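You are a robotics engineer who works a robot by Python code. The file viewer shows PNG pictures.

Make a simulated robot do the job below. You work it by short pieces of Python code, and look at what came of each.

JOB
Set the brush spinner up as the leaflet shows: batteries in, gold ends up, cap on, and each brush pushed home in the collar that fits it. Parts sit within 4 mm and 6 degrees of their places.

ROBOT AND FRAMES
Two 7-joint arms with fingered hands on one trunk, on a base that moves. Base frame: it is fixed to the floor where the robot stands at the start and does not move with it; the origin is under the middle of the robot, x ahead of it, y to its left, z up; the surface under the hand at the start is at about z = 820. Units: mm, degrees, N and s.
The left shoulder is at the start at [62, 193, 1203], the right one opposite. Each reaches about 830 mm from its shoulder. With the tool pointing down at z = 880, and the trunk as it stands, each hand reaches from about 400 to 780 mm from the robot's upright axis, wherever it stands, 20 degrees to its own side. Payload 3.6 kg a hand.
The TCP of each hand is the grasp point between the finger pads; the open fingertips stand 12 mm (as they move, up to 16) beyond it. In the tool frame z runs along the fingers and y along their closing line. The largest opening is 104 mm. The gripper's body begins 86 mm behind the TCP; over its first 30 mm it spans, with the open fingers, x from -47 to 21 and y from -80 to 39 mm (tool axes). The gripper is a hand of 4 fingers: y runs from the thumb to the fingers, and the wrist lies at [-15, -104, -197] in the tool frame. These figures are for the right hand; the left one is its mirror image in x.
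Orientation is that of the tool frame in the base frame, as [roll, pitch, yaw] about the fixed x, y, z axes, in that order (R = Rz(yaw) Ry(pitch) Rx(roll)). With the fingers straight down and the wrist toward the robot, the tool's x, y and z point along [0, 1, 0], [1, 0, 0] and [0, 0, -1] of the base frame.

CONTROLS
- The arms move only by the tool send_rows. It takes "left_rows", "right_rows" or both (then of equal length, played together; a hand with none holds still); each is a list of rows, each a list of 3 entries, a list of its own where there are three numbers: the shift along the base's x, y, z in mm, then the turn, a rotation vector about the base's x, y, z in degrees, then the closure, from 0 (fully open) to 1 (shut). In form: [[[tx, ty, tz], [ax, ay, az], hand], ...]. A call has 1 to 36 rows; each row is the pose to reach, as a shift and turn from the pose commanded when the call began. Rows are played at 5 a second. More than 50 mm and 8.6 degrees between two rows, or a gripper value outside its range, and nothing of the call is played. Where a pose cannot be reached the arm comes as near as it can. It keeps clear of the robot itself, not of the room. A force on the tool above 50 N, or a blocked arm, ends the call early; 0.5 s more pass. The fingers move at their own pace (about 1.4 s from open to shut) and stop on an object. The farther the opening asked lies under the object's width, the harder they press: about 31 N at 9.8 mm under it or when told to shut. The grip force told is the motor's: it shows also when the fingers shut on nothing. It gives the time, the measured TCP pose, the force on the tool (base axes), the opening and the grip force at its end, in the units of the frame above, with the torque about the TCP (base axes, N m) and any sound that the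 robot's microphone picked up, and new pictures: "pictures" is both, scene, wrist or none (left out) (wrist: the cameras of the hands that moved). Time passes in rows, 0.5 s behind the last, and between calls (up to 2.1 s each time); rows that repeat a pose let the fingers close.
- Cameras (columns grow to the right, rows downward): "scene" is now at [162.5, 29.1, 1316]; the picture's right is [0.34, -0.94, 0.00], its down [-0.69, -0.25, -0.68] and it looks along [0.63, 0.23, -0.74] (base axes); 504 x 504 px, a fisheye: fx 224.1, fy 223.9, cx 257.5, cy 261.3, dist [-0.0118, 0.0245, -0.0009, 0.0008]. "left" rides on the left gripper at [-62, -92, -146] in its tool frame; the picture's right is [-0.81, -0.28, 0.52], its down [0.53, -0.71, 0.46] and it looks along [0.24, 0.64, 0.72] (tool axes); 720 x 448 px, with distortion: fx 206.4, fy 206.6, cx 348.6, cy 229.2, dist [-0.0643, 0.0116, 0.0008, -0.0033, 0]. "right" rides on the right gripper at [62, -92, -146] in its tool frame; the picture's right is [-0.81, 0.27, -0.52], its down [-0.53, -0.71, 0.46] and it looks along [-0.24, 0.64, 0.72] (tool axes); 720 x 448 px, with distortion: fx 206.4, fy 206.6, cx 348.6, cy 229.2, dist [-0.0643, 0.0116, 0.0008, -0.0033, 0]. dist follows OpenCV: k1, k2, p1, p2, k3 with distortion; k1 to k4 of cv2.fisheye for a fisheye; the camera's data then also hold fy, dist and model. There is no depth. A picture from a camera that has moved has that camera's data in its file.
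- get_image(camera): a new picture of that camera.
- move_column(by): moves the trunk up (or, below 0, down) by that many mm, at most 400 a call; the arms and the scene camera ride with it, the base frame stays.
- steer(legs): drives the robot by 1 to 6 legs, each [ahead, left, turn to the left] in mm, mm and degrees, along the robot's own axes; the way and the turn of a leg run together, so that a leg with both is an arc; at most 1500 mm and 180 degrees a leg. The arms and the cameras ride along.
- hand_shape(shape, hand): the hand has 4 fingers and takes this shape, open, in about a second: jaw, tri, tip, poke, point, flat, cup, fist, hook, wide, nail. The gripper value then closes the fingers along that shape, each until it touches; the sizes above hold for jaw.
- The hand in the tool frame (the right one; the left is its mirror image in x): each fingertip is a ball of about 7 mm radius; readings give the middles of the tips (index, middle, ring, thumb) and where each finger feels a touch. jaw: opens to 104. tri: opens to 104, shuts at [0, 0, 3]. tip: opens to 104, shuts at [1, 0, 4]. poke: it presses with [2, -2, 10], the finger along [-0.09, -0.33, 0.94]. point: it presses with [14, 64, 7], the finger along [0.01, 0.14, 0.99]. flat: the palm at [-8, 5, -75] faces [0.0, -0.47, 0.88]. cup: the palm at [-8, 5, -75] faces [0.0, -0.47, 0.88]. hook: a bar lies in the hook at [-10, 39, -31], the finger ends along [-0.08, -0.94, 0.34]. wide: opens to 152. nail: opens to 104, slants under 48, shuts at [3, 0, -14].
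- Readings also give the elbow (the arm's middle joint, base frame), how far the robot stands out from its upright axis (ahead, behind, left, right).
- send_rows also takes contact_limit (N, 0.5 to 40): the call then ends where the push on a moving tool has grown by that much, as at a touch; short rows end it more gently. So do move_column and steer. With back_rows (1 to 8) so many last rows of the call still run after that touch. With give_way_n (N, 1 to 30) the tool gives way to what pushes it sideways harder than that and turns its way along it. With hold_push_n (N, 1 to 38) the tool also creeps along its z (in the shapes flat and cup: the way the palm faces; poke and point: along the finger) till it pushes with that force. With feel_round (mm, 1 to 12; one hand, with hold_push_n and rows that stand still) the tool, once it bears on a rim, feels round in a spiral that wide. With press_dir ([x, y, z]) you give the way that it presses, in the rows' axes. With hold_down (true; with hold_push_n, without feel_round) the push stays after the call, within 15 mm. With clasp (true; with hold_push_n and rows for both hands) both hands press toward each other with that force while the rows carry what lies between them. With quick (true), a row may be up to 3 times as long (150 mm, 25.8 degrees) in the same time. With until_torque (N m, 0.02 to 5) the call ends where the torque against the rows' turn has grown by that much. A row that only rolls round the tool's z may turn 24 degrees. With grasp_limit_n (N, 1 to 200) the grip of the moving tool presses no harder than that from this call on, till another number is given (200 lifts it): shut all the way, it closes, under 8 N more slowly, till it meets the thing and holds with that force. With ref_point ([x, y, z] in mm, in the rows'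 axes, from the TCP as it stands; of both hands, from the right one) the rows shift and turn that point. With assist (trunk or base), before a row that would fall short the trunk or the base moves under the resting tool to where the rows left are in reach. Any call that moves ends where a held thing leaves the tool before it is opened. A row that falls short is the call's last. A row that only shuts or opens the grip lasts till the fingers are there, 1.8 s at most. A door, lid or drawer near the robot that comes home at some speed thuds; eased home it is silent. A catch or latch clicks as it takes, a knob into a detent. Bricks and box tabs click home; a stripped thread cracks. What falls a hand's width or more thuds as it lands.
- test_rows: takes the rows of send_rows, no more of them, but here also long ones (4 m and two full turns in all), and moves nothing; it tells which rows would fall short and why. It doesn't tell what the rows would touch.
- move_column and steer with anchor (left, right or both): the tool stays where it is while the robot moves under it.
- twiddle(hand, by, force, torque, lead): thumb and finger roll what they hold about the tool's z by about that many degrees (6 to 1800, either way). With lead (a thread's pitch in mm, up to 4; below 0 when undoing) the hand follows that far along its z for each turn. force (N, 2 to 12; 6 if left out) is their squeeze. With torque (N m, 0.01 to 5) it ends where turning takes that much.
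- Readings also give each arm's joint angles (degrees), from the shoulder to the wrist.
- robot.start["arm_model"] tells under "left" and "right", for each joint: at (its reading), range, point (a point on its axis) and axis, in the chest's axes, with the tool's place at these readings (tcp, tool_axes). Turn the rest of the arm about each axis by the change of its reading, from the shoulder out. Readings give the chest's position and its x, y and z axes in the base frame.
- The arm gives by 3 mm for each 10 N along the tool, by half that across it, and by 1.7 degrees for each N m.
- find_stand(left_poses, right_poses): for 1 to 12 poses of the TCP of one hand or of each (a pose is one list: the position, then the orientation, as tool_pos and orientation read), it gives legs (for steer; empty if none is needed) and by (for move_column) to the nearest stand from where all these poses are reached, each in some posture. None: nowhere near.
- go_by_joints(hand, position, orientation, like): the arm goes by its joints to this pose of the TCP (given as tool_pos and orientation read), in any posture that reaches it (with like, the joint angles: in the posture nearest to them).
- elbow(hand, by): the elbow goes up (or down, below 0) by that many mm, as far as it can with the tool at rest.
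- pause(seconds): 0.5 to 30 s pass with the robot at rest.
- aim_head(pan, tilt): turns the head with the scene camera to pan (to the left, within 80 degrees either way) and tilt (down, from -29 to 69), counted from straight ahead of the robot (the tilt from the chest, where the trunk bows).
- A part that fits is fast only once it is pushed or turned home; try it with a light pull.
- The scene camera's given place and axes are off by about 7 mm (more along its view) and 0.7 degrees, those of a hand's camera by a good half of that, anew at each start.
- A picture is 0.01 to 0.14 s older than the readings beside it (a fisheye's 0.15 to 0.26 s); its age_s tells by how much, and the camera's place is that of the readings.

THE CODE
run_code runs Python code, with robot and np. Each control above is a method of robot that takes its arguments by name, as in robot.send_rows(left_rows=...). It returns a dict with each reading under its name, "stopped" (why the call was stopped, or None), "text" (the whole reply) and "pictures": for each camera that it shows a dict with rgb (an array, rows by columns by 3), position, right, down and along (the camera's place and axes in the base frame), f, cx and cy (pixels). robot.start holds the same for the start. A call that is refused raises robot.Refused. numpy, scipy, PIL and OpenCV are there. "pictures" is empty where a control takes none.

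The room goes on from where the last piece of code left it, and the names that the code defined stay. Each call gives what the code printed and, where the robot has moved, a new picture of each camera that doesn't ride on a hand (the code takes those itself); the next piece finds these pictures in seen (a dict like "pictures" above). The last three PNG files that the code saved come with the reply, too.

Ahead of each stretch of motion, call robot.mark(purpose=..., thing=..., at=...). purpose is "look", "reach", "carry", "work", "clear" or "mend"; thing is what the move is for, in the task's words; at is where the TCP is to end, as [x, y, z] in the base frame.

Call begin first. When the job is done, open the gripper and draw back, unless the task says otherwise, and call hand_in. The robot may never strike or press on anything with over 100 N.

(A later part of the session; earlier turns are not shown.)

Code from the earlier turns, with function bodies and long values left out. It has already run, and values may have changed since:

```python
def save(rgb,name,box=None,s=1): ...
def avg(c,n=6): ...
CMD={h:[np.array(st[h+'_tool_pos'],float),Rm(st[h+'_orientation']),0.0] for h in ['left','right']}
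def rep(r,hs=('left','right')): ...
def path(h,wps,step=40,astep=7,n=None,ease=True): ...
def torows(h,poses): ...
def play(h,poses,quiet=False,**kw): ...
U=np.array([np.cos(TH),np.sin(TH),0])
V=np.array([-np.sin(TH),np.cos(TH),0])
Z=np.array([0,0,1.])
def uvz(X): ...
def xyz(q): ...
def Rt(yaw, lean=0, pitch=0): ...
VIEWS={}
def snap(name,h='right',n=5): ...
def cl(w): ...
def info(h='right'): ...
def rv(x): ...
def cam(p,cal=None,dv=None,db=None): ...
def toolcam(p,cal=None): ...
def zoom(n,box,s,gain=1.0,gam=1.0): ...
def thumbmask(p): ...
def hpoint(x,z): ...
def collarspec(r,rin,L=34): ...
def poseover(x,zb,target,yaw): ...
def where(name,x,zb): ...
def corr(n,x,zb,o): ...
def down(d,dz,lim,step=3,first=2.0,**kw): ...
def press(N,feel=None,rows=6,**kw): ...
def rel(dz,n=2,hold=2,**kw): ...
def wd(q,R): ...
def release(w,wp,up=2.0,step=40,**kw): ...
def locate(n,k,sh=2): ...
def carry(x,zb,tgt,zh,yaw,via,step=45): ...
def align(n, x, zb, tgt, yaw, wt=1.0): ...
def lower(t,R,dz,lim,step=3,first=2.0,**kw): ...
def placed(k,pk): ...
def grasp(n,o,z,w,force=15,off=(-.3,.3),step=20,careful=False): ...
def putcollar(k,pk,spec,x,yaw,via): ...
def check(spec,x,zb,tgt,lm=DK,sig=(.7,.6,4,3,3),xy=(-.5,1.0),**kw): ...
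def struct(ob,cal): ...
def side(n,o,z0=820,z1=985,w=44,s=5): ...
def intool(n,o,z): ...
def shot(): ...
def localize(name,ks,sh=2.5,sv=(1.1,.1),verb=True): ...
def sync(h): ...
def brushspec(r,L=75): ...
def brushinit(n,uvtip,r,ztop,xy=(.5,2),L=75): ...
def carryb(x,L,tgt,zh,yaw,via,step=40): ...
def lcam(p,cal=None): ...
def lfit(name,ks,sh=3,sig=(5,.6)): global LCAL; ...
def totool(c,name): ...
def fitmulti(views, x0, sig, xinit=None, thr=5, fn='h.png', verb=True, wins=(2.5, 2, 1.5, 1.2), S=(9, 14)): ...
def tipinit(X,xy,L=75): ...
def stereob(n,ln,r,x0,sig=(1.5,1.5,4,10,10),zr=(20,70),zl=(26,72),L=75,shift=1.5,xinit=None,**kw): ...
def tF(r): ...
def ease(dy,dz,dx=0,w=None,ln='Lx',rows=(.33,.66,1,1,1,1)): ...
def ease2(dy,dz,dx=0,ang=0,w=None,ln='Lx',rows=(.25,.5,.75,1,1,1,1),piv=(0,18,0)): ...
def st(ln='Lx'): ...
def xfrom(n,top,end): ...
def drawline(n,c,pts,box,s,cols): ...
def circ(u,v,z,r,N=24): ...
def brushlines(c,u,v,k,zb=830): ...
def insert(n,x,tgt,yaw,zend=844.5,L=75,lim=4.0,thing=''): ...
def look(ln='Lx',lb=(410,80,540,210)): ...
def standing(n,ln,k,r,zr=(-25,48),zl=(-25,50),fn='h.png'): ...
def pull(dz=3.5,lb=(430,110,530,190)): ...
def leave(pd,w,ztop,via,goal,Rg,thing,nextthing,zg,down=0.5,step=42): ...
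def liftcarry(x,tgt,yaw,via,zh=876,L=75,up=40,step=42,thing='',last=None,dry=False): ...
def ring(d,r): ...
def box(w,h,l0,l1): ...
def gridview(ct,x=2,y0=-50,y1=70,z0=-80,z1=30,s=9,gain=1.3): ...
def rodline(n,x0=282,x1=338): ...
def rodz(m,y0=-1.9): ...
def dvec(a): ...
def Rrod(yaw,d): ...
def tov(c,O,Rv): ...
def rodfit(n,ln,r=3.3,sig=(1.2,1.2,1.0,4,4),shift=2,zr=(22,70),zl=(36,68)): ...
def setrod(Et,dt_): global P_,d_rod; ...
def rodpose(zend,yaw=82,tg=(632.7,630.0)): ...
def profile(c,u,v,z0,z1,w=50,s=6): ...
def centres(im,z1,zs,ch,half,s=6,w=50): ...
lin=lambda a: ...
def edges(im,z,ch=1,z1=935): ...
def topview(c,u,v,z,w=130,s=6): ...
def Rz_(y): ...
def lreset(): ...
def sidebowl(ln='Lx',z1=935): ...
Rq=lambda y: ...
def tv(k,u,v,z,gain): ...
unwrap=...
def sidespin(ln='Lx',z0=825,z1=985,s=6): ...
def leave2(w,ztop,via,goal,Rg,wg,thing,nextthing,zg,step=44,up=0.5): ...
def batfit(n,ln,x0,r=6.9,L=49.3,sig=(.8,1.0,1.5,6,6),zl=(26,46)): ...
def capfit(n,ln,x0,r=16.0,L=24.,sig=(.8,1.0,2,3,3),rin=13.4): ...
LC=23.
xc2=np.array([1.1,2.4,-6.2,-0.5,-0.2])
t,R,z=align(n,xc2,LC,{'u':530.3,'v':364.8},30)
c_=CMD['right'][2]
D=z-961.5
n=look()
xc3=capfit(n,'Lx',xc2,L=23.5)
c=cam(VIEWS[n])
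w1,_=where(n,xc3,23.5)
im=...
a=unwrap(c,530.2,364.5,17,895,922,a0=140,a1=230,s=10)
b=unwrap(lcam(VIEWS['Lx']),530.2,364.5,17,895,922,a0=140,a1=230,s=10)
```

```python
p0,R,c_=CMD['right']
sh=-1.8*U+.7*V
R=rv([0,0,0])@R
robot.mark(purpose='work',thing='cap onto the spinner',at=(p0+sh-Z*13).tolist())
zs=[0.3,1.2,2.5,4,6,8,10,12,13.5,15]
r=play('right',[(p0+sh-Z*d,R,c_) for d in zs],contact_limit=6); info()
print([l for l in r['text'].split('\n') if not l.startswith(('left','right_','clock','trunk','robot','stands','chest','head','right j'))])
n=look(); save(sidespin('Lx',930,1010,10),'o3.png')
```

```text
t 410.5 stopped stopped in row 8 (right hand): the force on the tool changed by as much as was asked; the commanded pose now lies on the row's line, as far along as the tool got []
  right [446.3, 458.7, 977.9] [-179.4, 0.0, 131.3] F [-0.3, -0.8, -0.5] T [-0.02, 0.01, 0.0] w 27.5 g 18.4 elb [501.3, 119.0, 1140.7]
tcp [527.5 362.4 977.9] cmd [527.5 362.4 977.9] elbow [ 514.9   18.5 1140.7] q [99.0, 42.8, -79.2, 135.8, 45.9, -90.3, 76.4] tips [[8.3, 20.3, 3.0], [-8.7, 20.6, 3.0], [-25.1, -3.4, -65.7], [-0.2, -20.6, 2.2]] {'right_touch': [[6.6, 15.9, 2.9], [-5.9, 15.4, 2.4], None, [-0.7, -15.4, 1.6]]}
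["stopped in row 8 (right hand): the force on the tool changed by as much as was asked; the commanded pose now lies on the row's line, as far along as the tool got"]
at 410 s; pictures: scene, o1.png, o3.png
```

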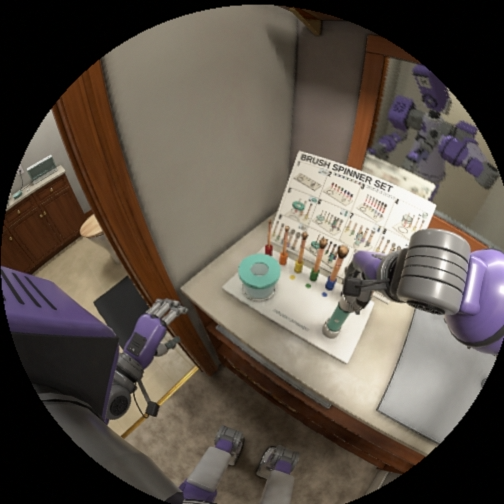

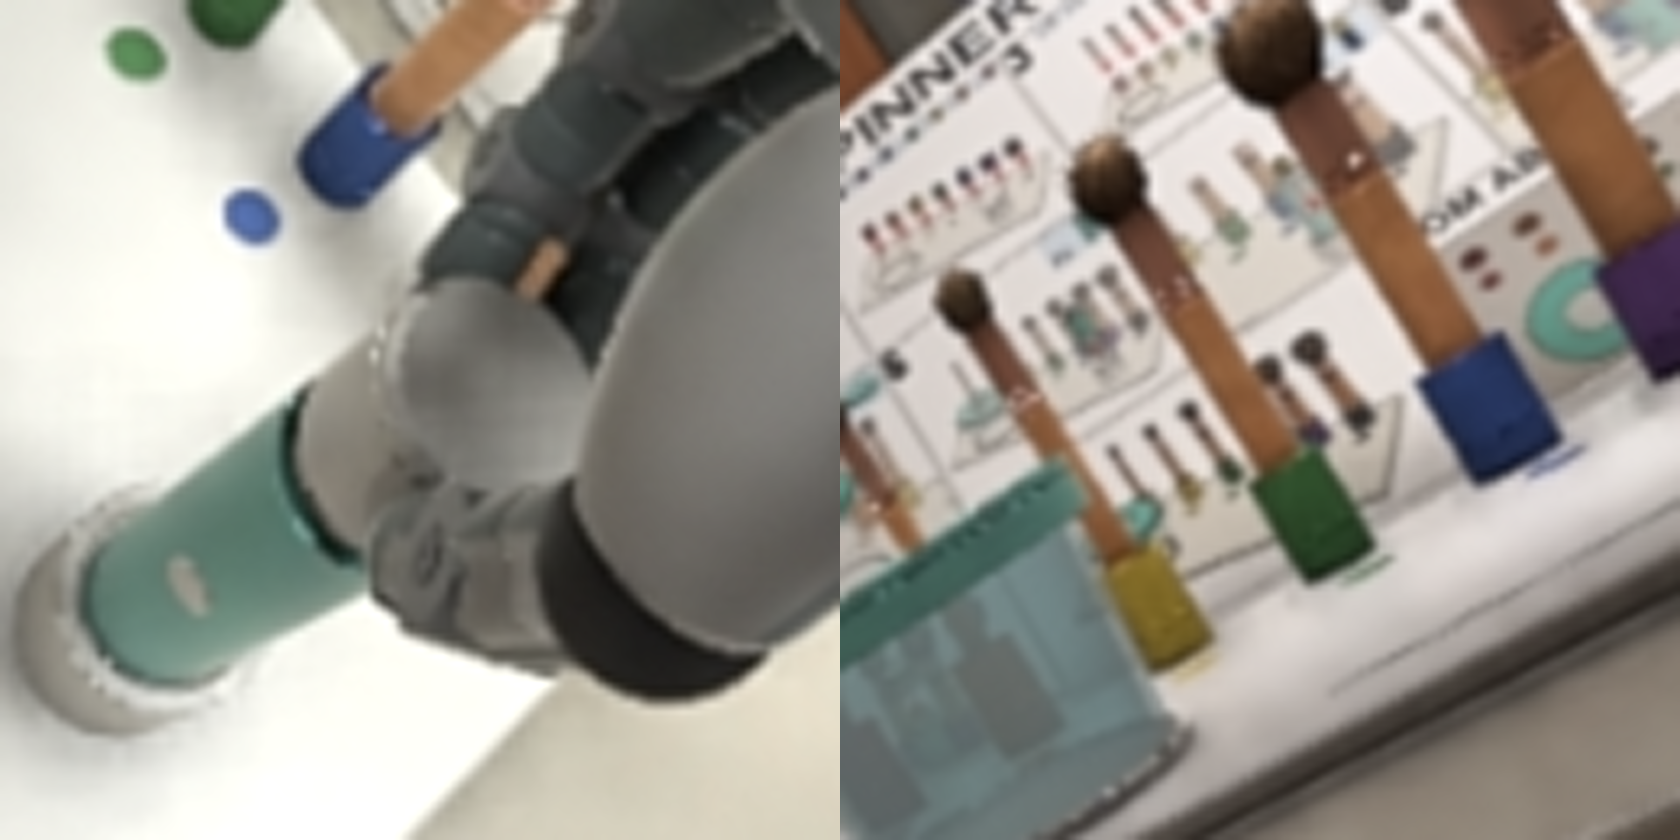

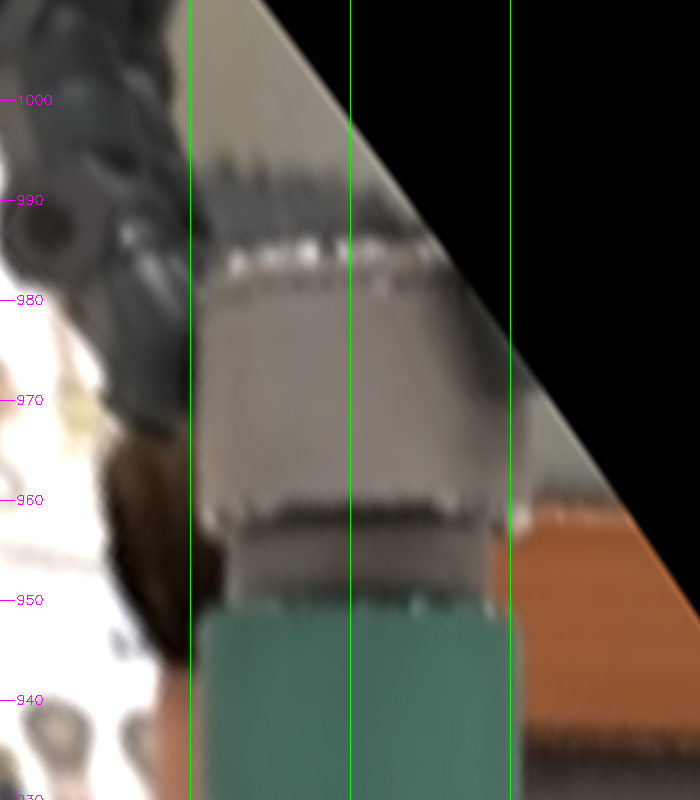

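```python
localize(n,['dY','dG','dB','dP','blue','green','yellow','sock'])
lreset(); lfit('Lx',['green','blue','purple','yellow','sock'],sig=(2,.25))
print(where(n,xc3,23.5))
def capfit2(n,ln,x0,r=16.2,L=23.5,sig=(.8,1.0,1.5,2,2)):
    cl_=totool(lcam(VIEWS[ln]),n); cr=toolcam(VIEWS[n]); m=thumbmask(VIEWS[n])
    sr=[('l',r,6,L-2),('near',r-.2,L-.2),('far',r-.4,0.8)]; sl=[('l',r,14,L-1),('r',r,14,L-1)]
    x=fitmulti([(cr,sr,m,2),(cl_,sl,None,2)],x0,list(sig)); w,a=where(n,x,L); print('L',L,'end',np.round(w,1),'tilt',np.round(np.degrees(a[:2]),1)); return x
xc4=capfit2(n,'Lx',xc3)
c=cam(VIEWS[n]); w1,_=where(n,xc4,23.5)
im=drawline(n,c,[circ(530.2,364.5,948.5,13.3),circ(530.2,364.5,948,16),circ(w1[0],w1[1],w1[2],16),circ(530.2,364.5,w1[2],16)],(305,245,355,295),18,[(255,0,255),(255,255,0),(0,255,255),(255,0,0)])
save(im,'o2.png')
save(sidespin('Lx',825,1000,6),'o3.png')
```

```text
localized on 7 [0.7, -0.6, -0.51, -0.02, 0.02, 0.03]
left cam [-1.56, 3.2, -0.05, -0.23, -0.23, -0.18] n 183 med 0.15
(array([529.4, 364. , 957.9]), array([-0.,  0., -1.]))
stereo [1.19, 2.13, -7.06, 0.35, 0.22] sd [0.4 0.5 0.7 1.7 1.6] n [np.int64(24), np.int64(15)] med 0.33
L 23.5 end [529.2 363.9 957.6] tilt [-1.  -0.3]
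at 410 s; pictures: h.png, o2.png, o3.png
```

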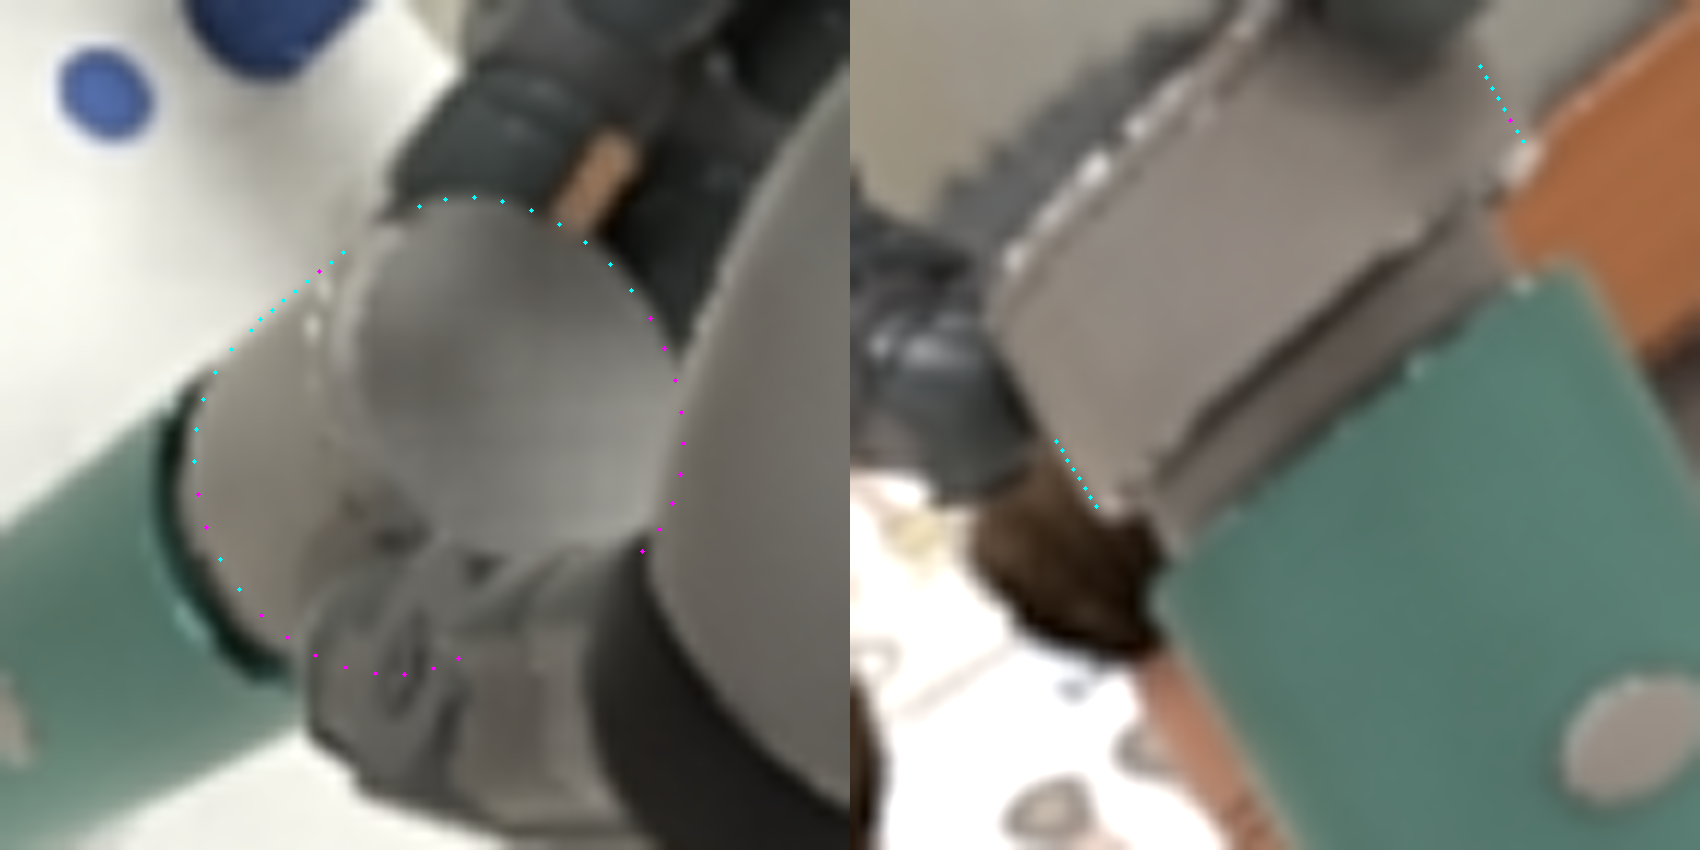

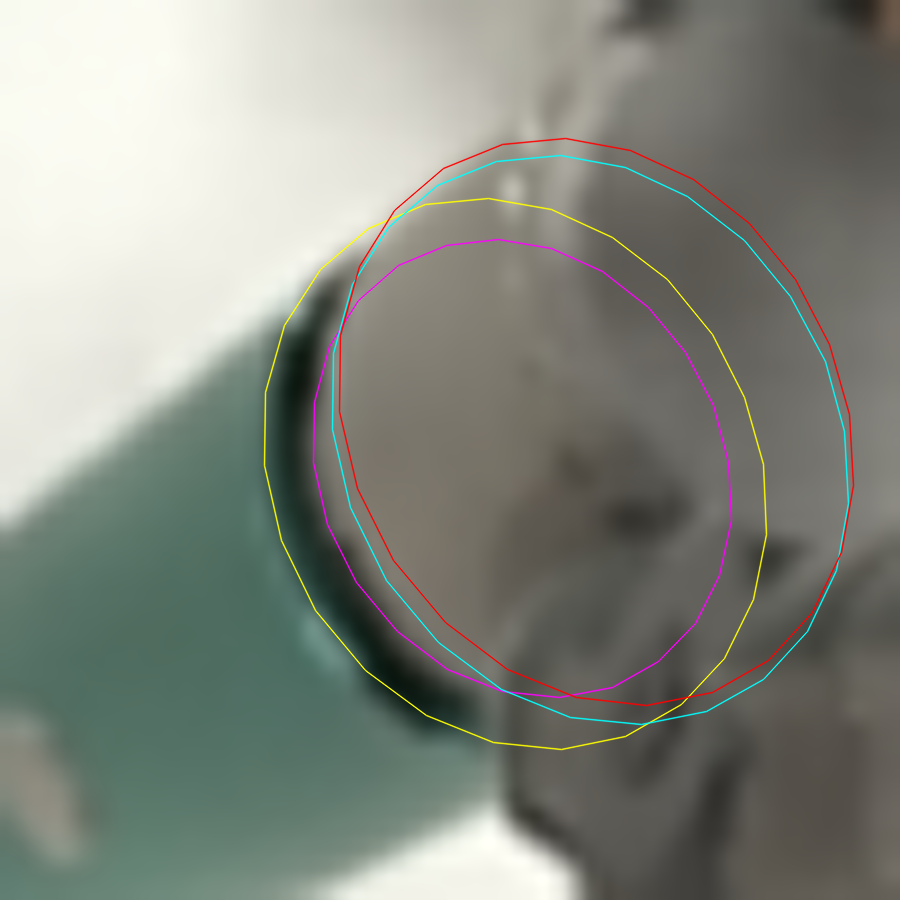

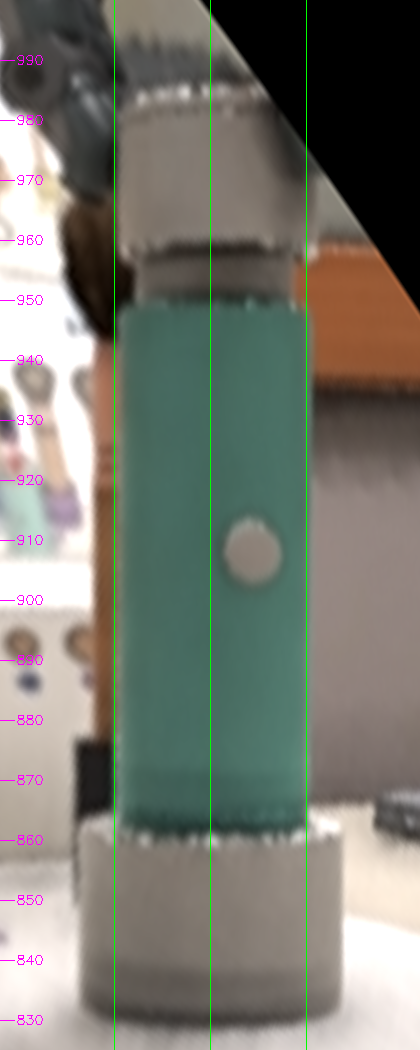

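```python
c_=CMD['right'][2]; sh=(.8*U+.7*V).tolist()
r=robot.send_rows(right_rows=[[sh,[0,0,0],c_]]*8,hold_push_n=10,press_dir=[0,0,-1]); rep(r,('right',)); sync('right'); info()
print([l for l in r['text'].split('\n') if not l.startswith(('left','right_','clock','trunk','robot','stands','chest','head','right j'))], r.get('right_mean force'))
n=look(); save(sidespin('Lx',930,1010,10),'o3.png')
```

```text
t 412.2 stopped None [('heard', 'snap')]
  right [447.6, 460.8, 967.7] [180.0, 0.0, 131.2] F [0.6, 0.4, 9.6] T [0.07, -0.06, -0.02] w 27.6 g 18.3 elb [496.7, 117.5, 1133.3]
tcp [529.2 364.2 967.7] cmd [529.2 364.2 967.7] elbow [ 510.1   17.9 1133.3] q [97.5, 42.8, -80.1, 135.5, 43.3, -89.3, 76.5] tips [[8.3, 20.3, 3.0], [-9.5, 19.1, 3.1], [-25.1, -3.4, -65.7], [-0.2, -20.6, 2.2]] {'right_touch': [[6.5, 17.0, 2.9], [-5.9, 16.3, 4.2], None, [0.5, -15.1, 2.6]]}
['heard: snap'] [0.21, 0.0, 7.24]
at 412 s; pictures: scene, o1.png, o3.png
```

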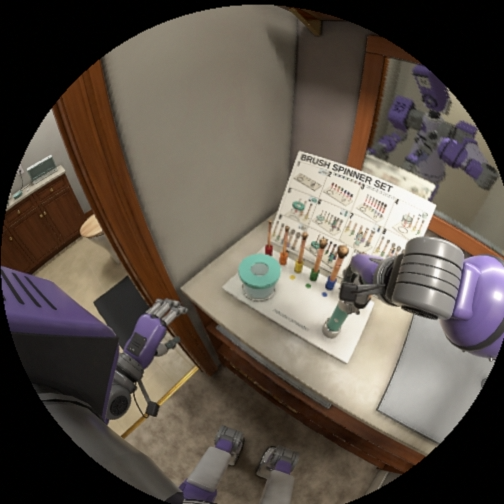

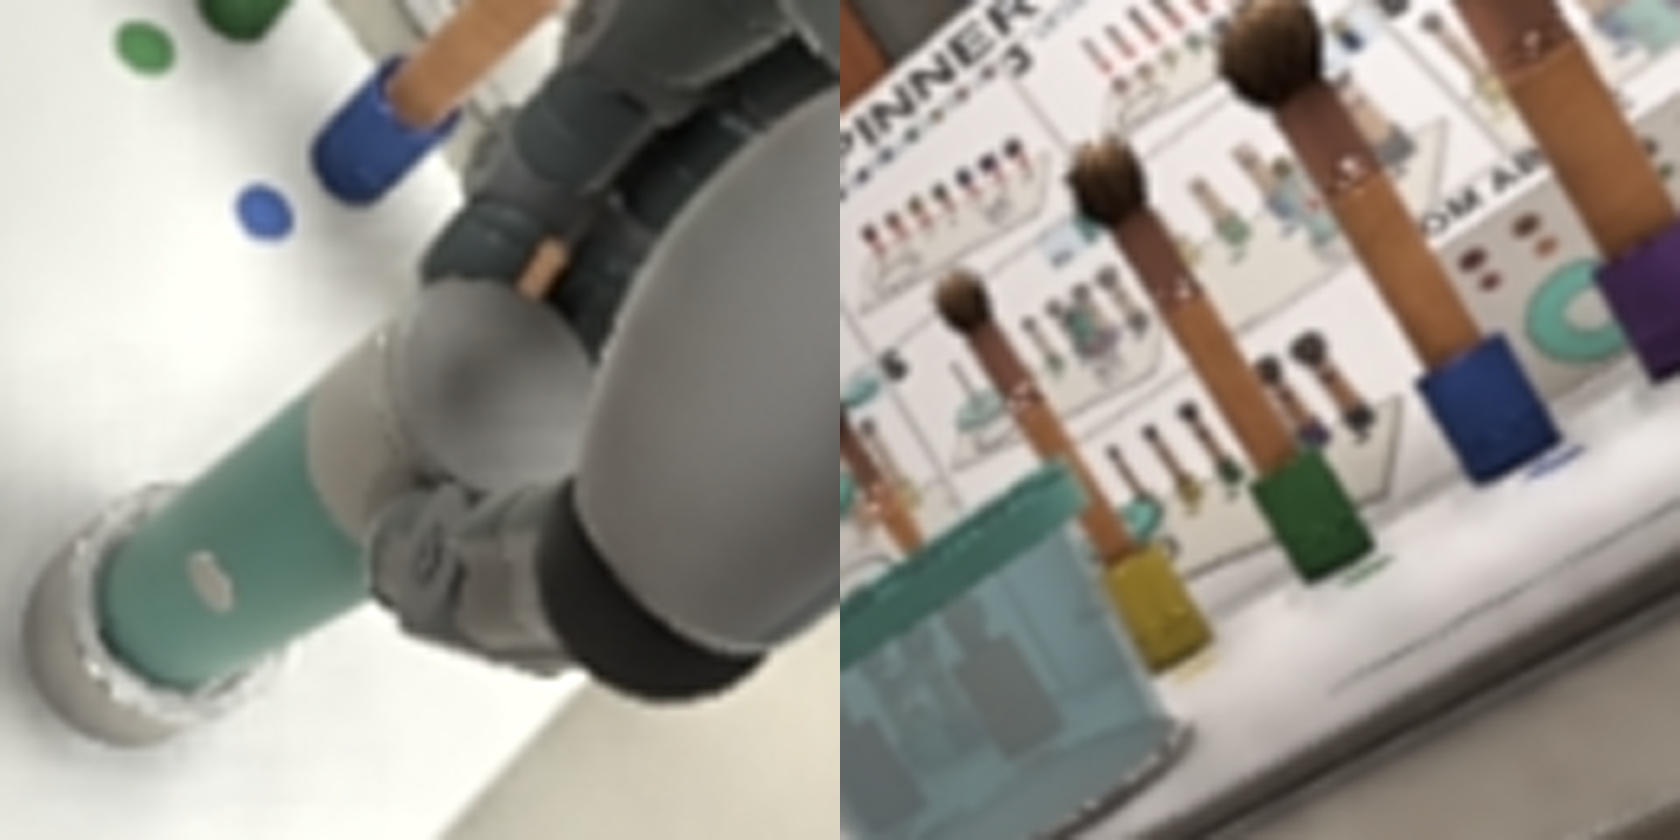

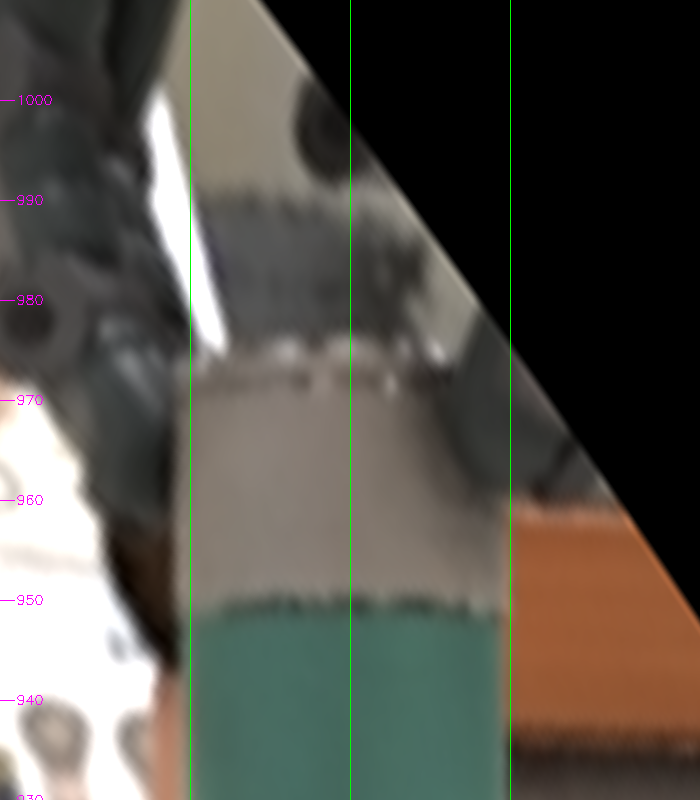

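```python
a=sidespin('Lx',825,1000,5)
p0,R,c_=CMD['right']; sh=-.3*U-.6*V
robot.mark(purpose='work',thing='cap: light pull check',at=(p0+sh+Z*6).tolist())
ps=[(p0+sh*.5+Z*2.5,R,c_),(p0+sh+Z*4.5,rv([0,0,2])@R,c_),(p0+sh+Z*6,rv([0,0,4.2])@R,c_)]
r=play('right',ps+[ps[-1]]*2); print(r.get('right_mean force')); info()
n=look(); b=sidespin('Lx',825,1000,5); save(np.hstack([a,b]),'o3.png')
b=unwrap(lcam(VIEWS['Lx']),530.2,364.5,17,895,925,a0=140,a1=230,s=10); save(b,'o2.png',s=2)
```

```text
t 413.3 stopped None []
  right [447.5, 459.4, 968.0] [-179.6, 0.2, 135.4] F [1.4, 1.0, -0.2] T [0.04, -0.03, 0.0] w 27.0 g 18.0 elb [497.2, 109.9, 1136.0]
[0.47, 0.35, -1.18]
tcp [528.8 362.8 968. ] cmd [528.9 363.6 973.7] elbow [ 509.1   10.3 1136. ] q [97.8, 44.4, -79.6, 135.5, 45.1, -86.1, 71.8] tips [[8.3, 20.3, 3.0], [-9.5, 19.1, 3.1], [-25.1, -3.4, -65.7], [-0.2, -20.6, 2.2]] {'right_touch': [[7.2, 15.9, 3.3], [-6.3, 16.2, 3.6], None, [0.3, -15.4, 1.6]]}
at 413 s; pictures: scene, o1.png, o3.png, o2.png
```

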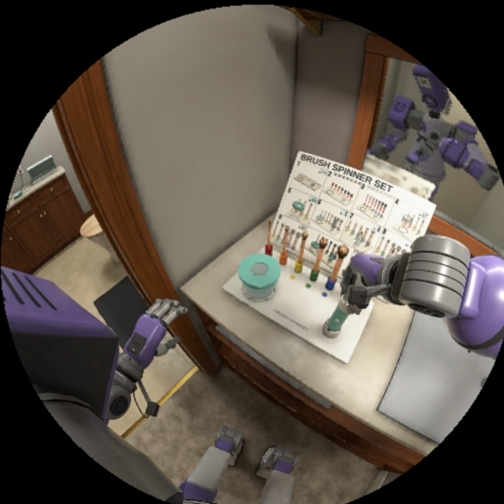

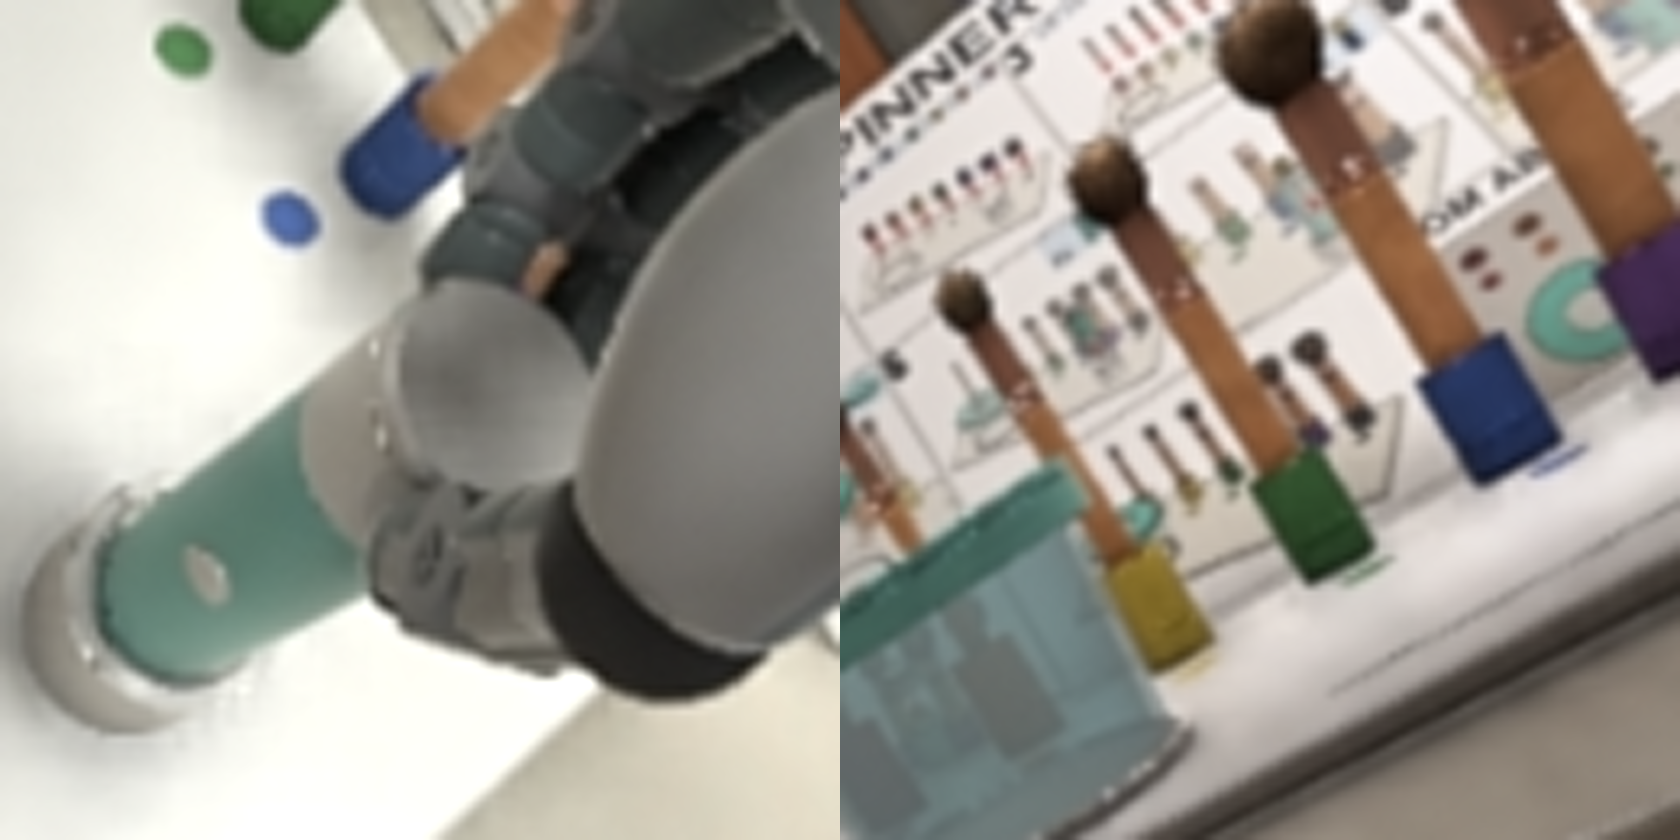

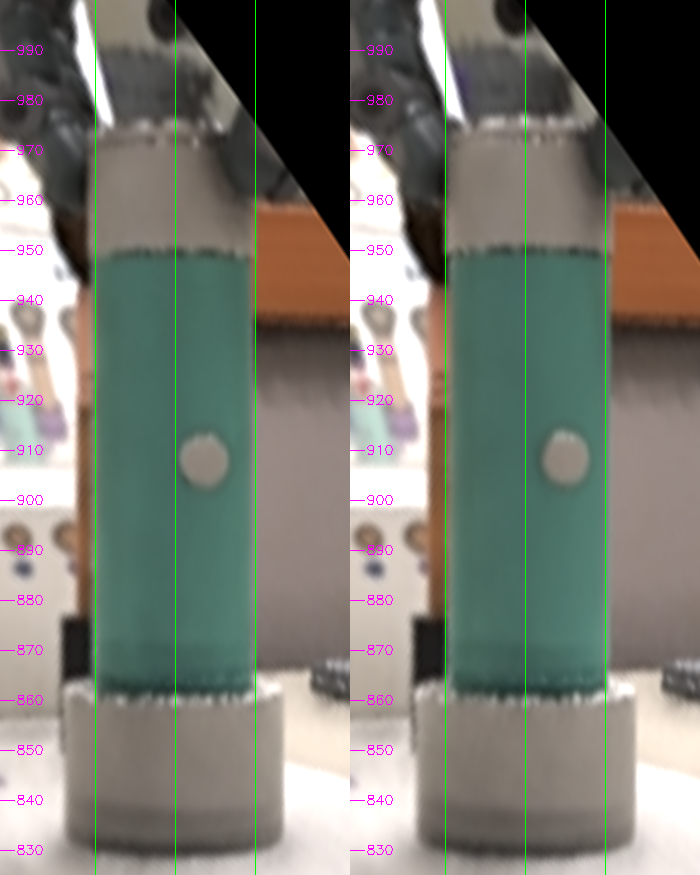

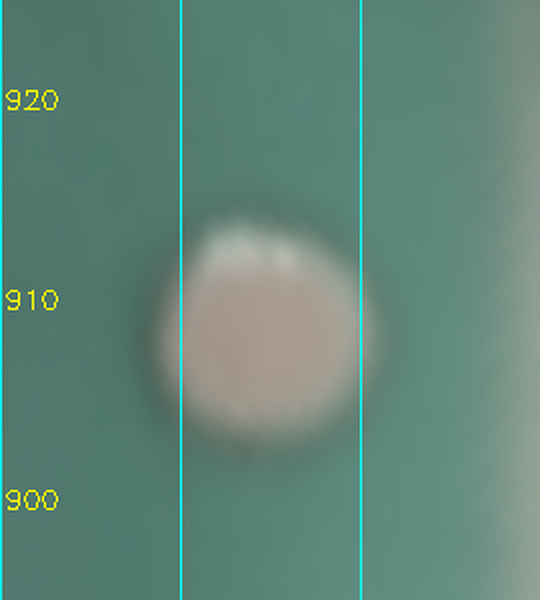

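```python
p0,R,c_=CMD['right']; sh=.2*U+.4*V
robot.mark(purpose='clear',thing='cap',at=(p0+Z*40).tolist())
ps=[(p0+sh-Z*1.3,R,c_),(p0+sh-Z*1.3,R,cl(50)),(p0+sh+Z*6,R,cl(50)),(p0+sh+Z*22,R,cl(52)),(p0+Z*40-V*4,R,cl(55))]
r=play('right',ps); info()
print([l for l in r['text'].split('\n') if not l.startswith(('left','right_','clock','trunk','robot','stands','chest','head','right j'))])
n=look(); nF=n; save(sidespin('Lx',825,1000,5),'o3.png'); save(VIEWS[n]['rgb'],'o2.png',box=(120,80,420,400),s=4)
```

```text
t 415.7 stopped None []
  right [446.7, 455.1, 1010.2] [-179.4, 0.0, 135.4] F [-0.1, 0.7, -0.2] T [-0.02, -0.03, -0.02] w 54.3 g 0.1 elb [501.9, 109.9, 1155.3]
tcp [ 527.2  358.7 1010.2] cmd [ 528.9  359.6 1013.7] elbow [ 513.7    9.4 1155.3] q [102.0, 44.7, -74.7, 136.5, 53.1, -89.5, 70.8] tips [[9.4, 34.7, 4.1], [-9.3, 33.9, 3.0], [-24.3, -6.9, -55.7], [-0.1, -36.0, 2.8]] {}
[]
at 416 s; pictures: scene, o1.png, o3.png, o2.png
```

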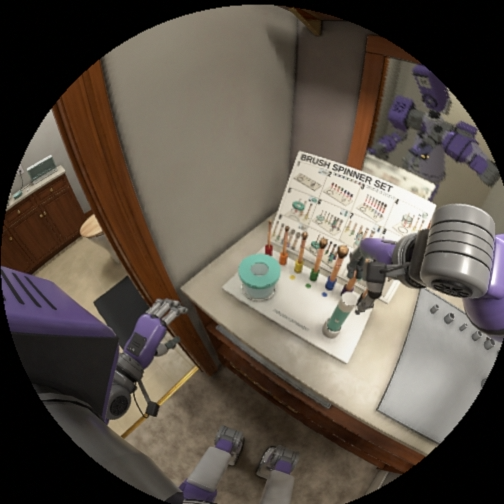

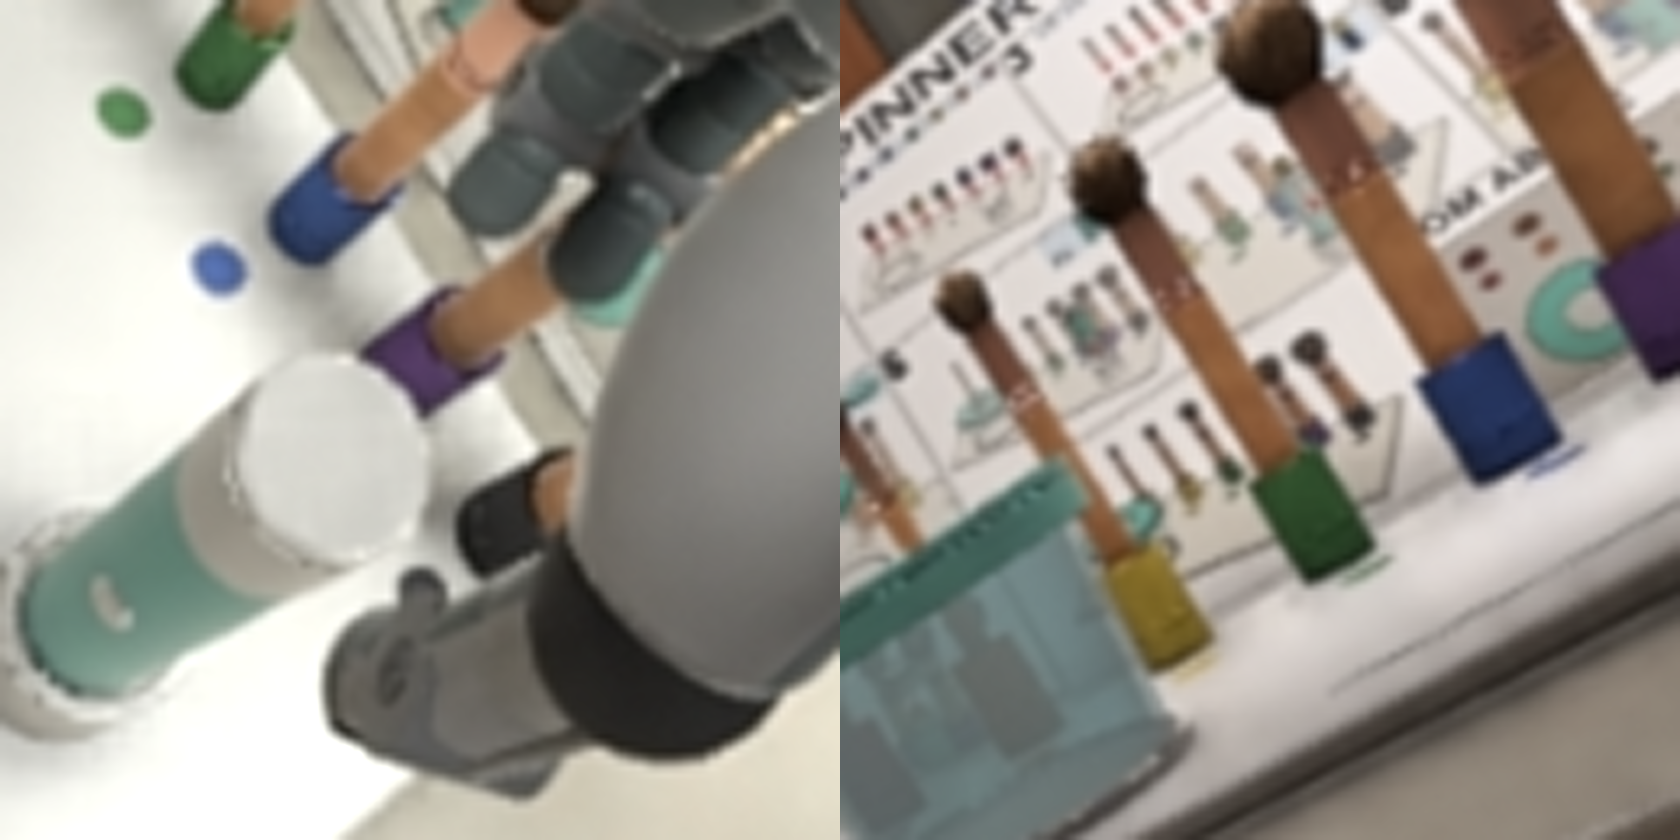

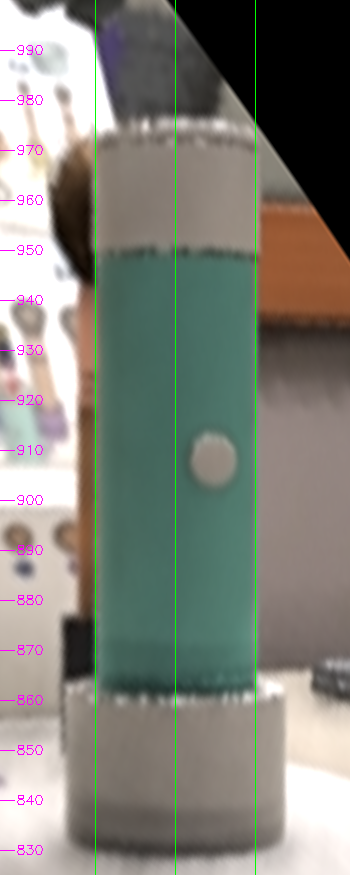

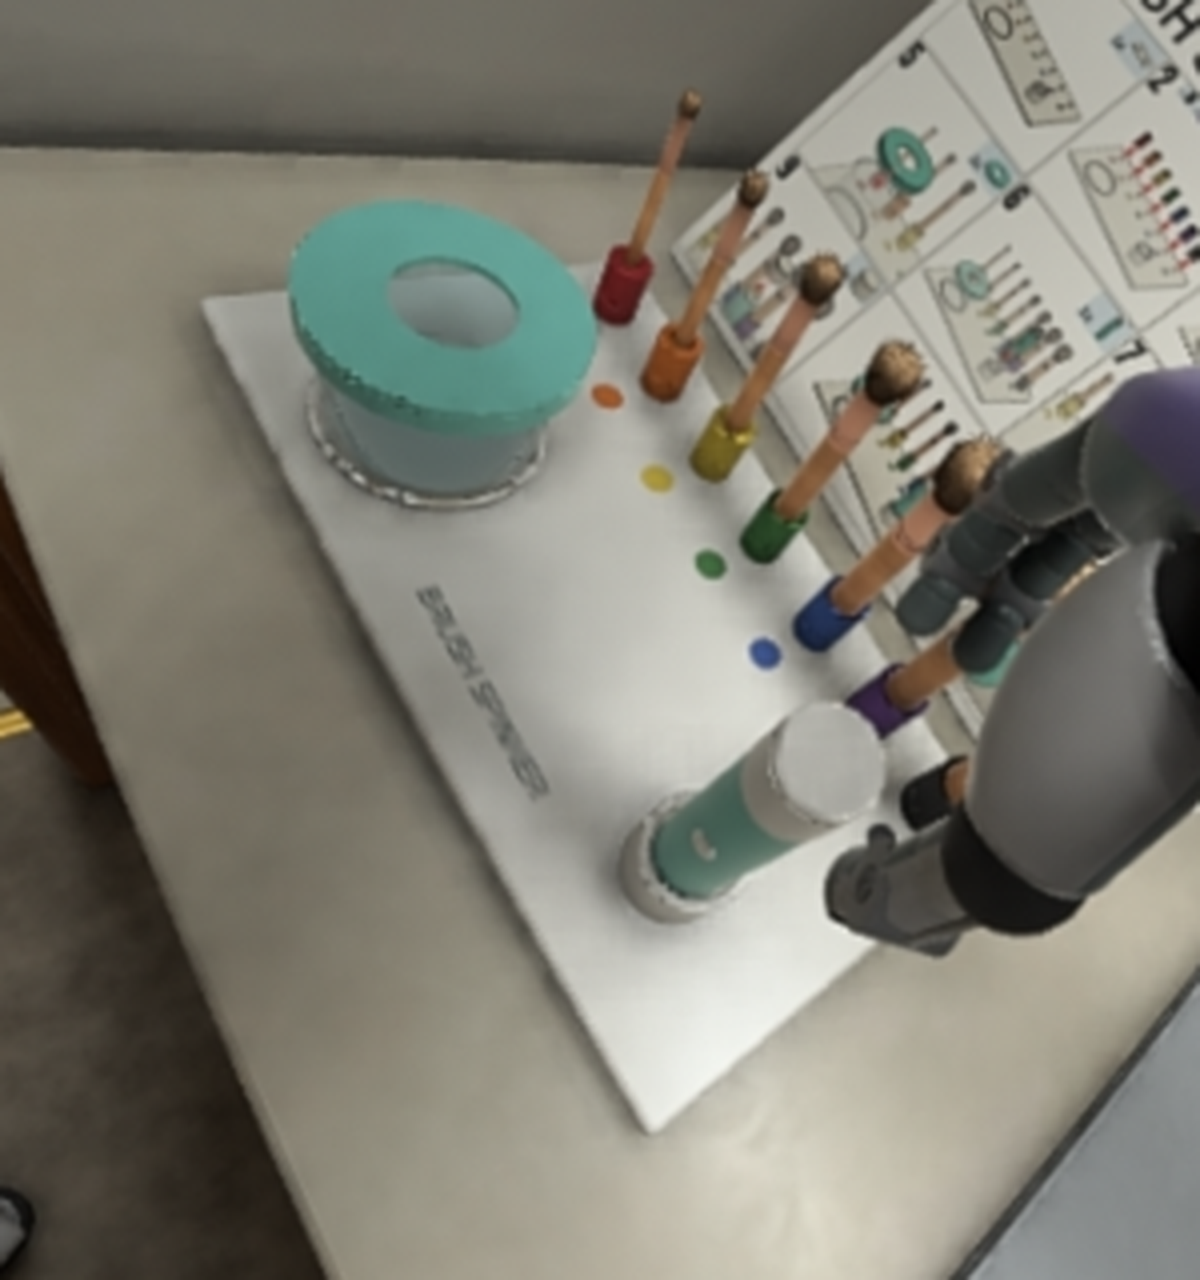

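```python
wp=[(xyz([560,265,1020]),Rt(22),None),(xyz([595,130,1015]),Rt(15),cl(70))]
ps=path('right',wp,44)
tx=robot.test_rows(right_rows=torows('right',ps))['text']; print(tx,len(ps))
if tx.startswith('every'):
    robot.mark(purpose='clear',thing='brush spinner set',at=xyz([595,130,1015]).tolist())
    r=play('right',ps); info()
    n=shot(); snap('Lx','left',8)
    p=avg('scene',10); save(p['rgb'],'o1.png',box=(215,190,405,375),s=6)
    save(VIEWS[n]['rgb'],'o2.png',s=2)
    save(zoom('Lx',(380,0,640,240),6,1.1,.9),'o3.png')
```

```text
every row is in reach
right fingertips at the last pose, as now bent (base frame): [[585.0, 267.0, 1006.0], [592.0, 250.0, 1007.0], [563.0, 218.0, 1066.0], [526.0, 227.0, 1008.0]] 7
t 417.5 stopped None []
  right [558.2, 244.9, 1011.9] [-179.3, 0.1, 116.4] F [-0.3, -0.2, 0.2] T [-0.01, -0.02, 0.03] w 67.2 g 0.0 elb [376.8, -87.8, 1200.7]
tcp [ 595.4  130.8 1011.9] cmd [ 595.  130. 1015.] elbow [ 352.3 -159.9 1200.7] q [95.6, 89.2, -68.9, 136.3, 62.0, -68.7, 54.8] tips [[9.1, 41.8, 3.6], [-8.8, 42.1, 2.7], [-24.3, -6.9, -55.7], [-0.5, -42.4, 3.1]] {}
at 418 s; pictures: scene, o1.png, o2.png, o3.png
```

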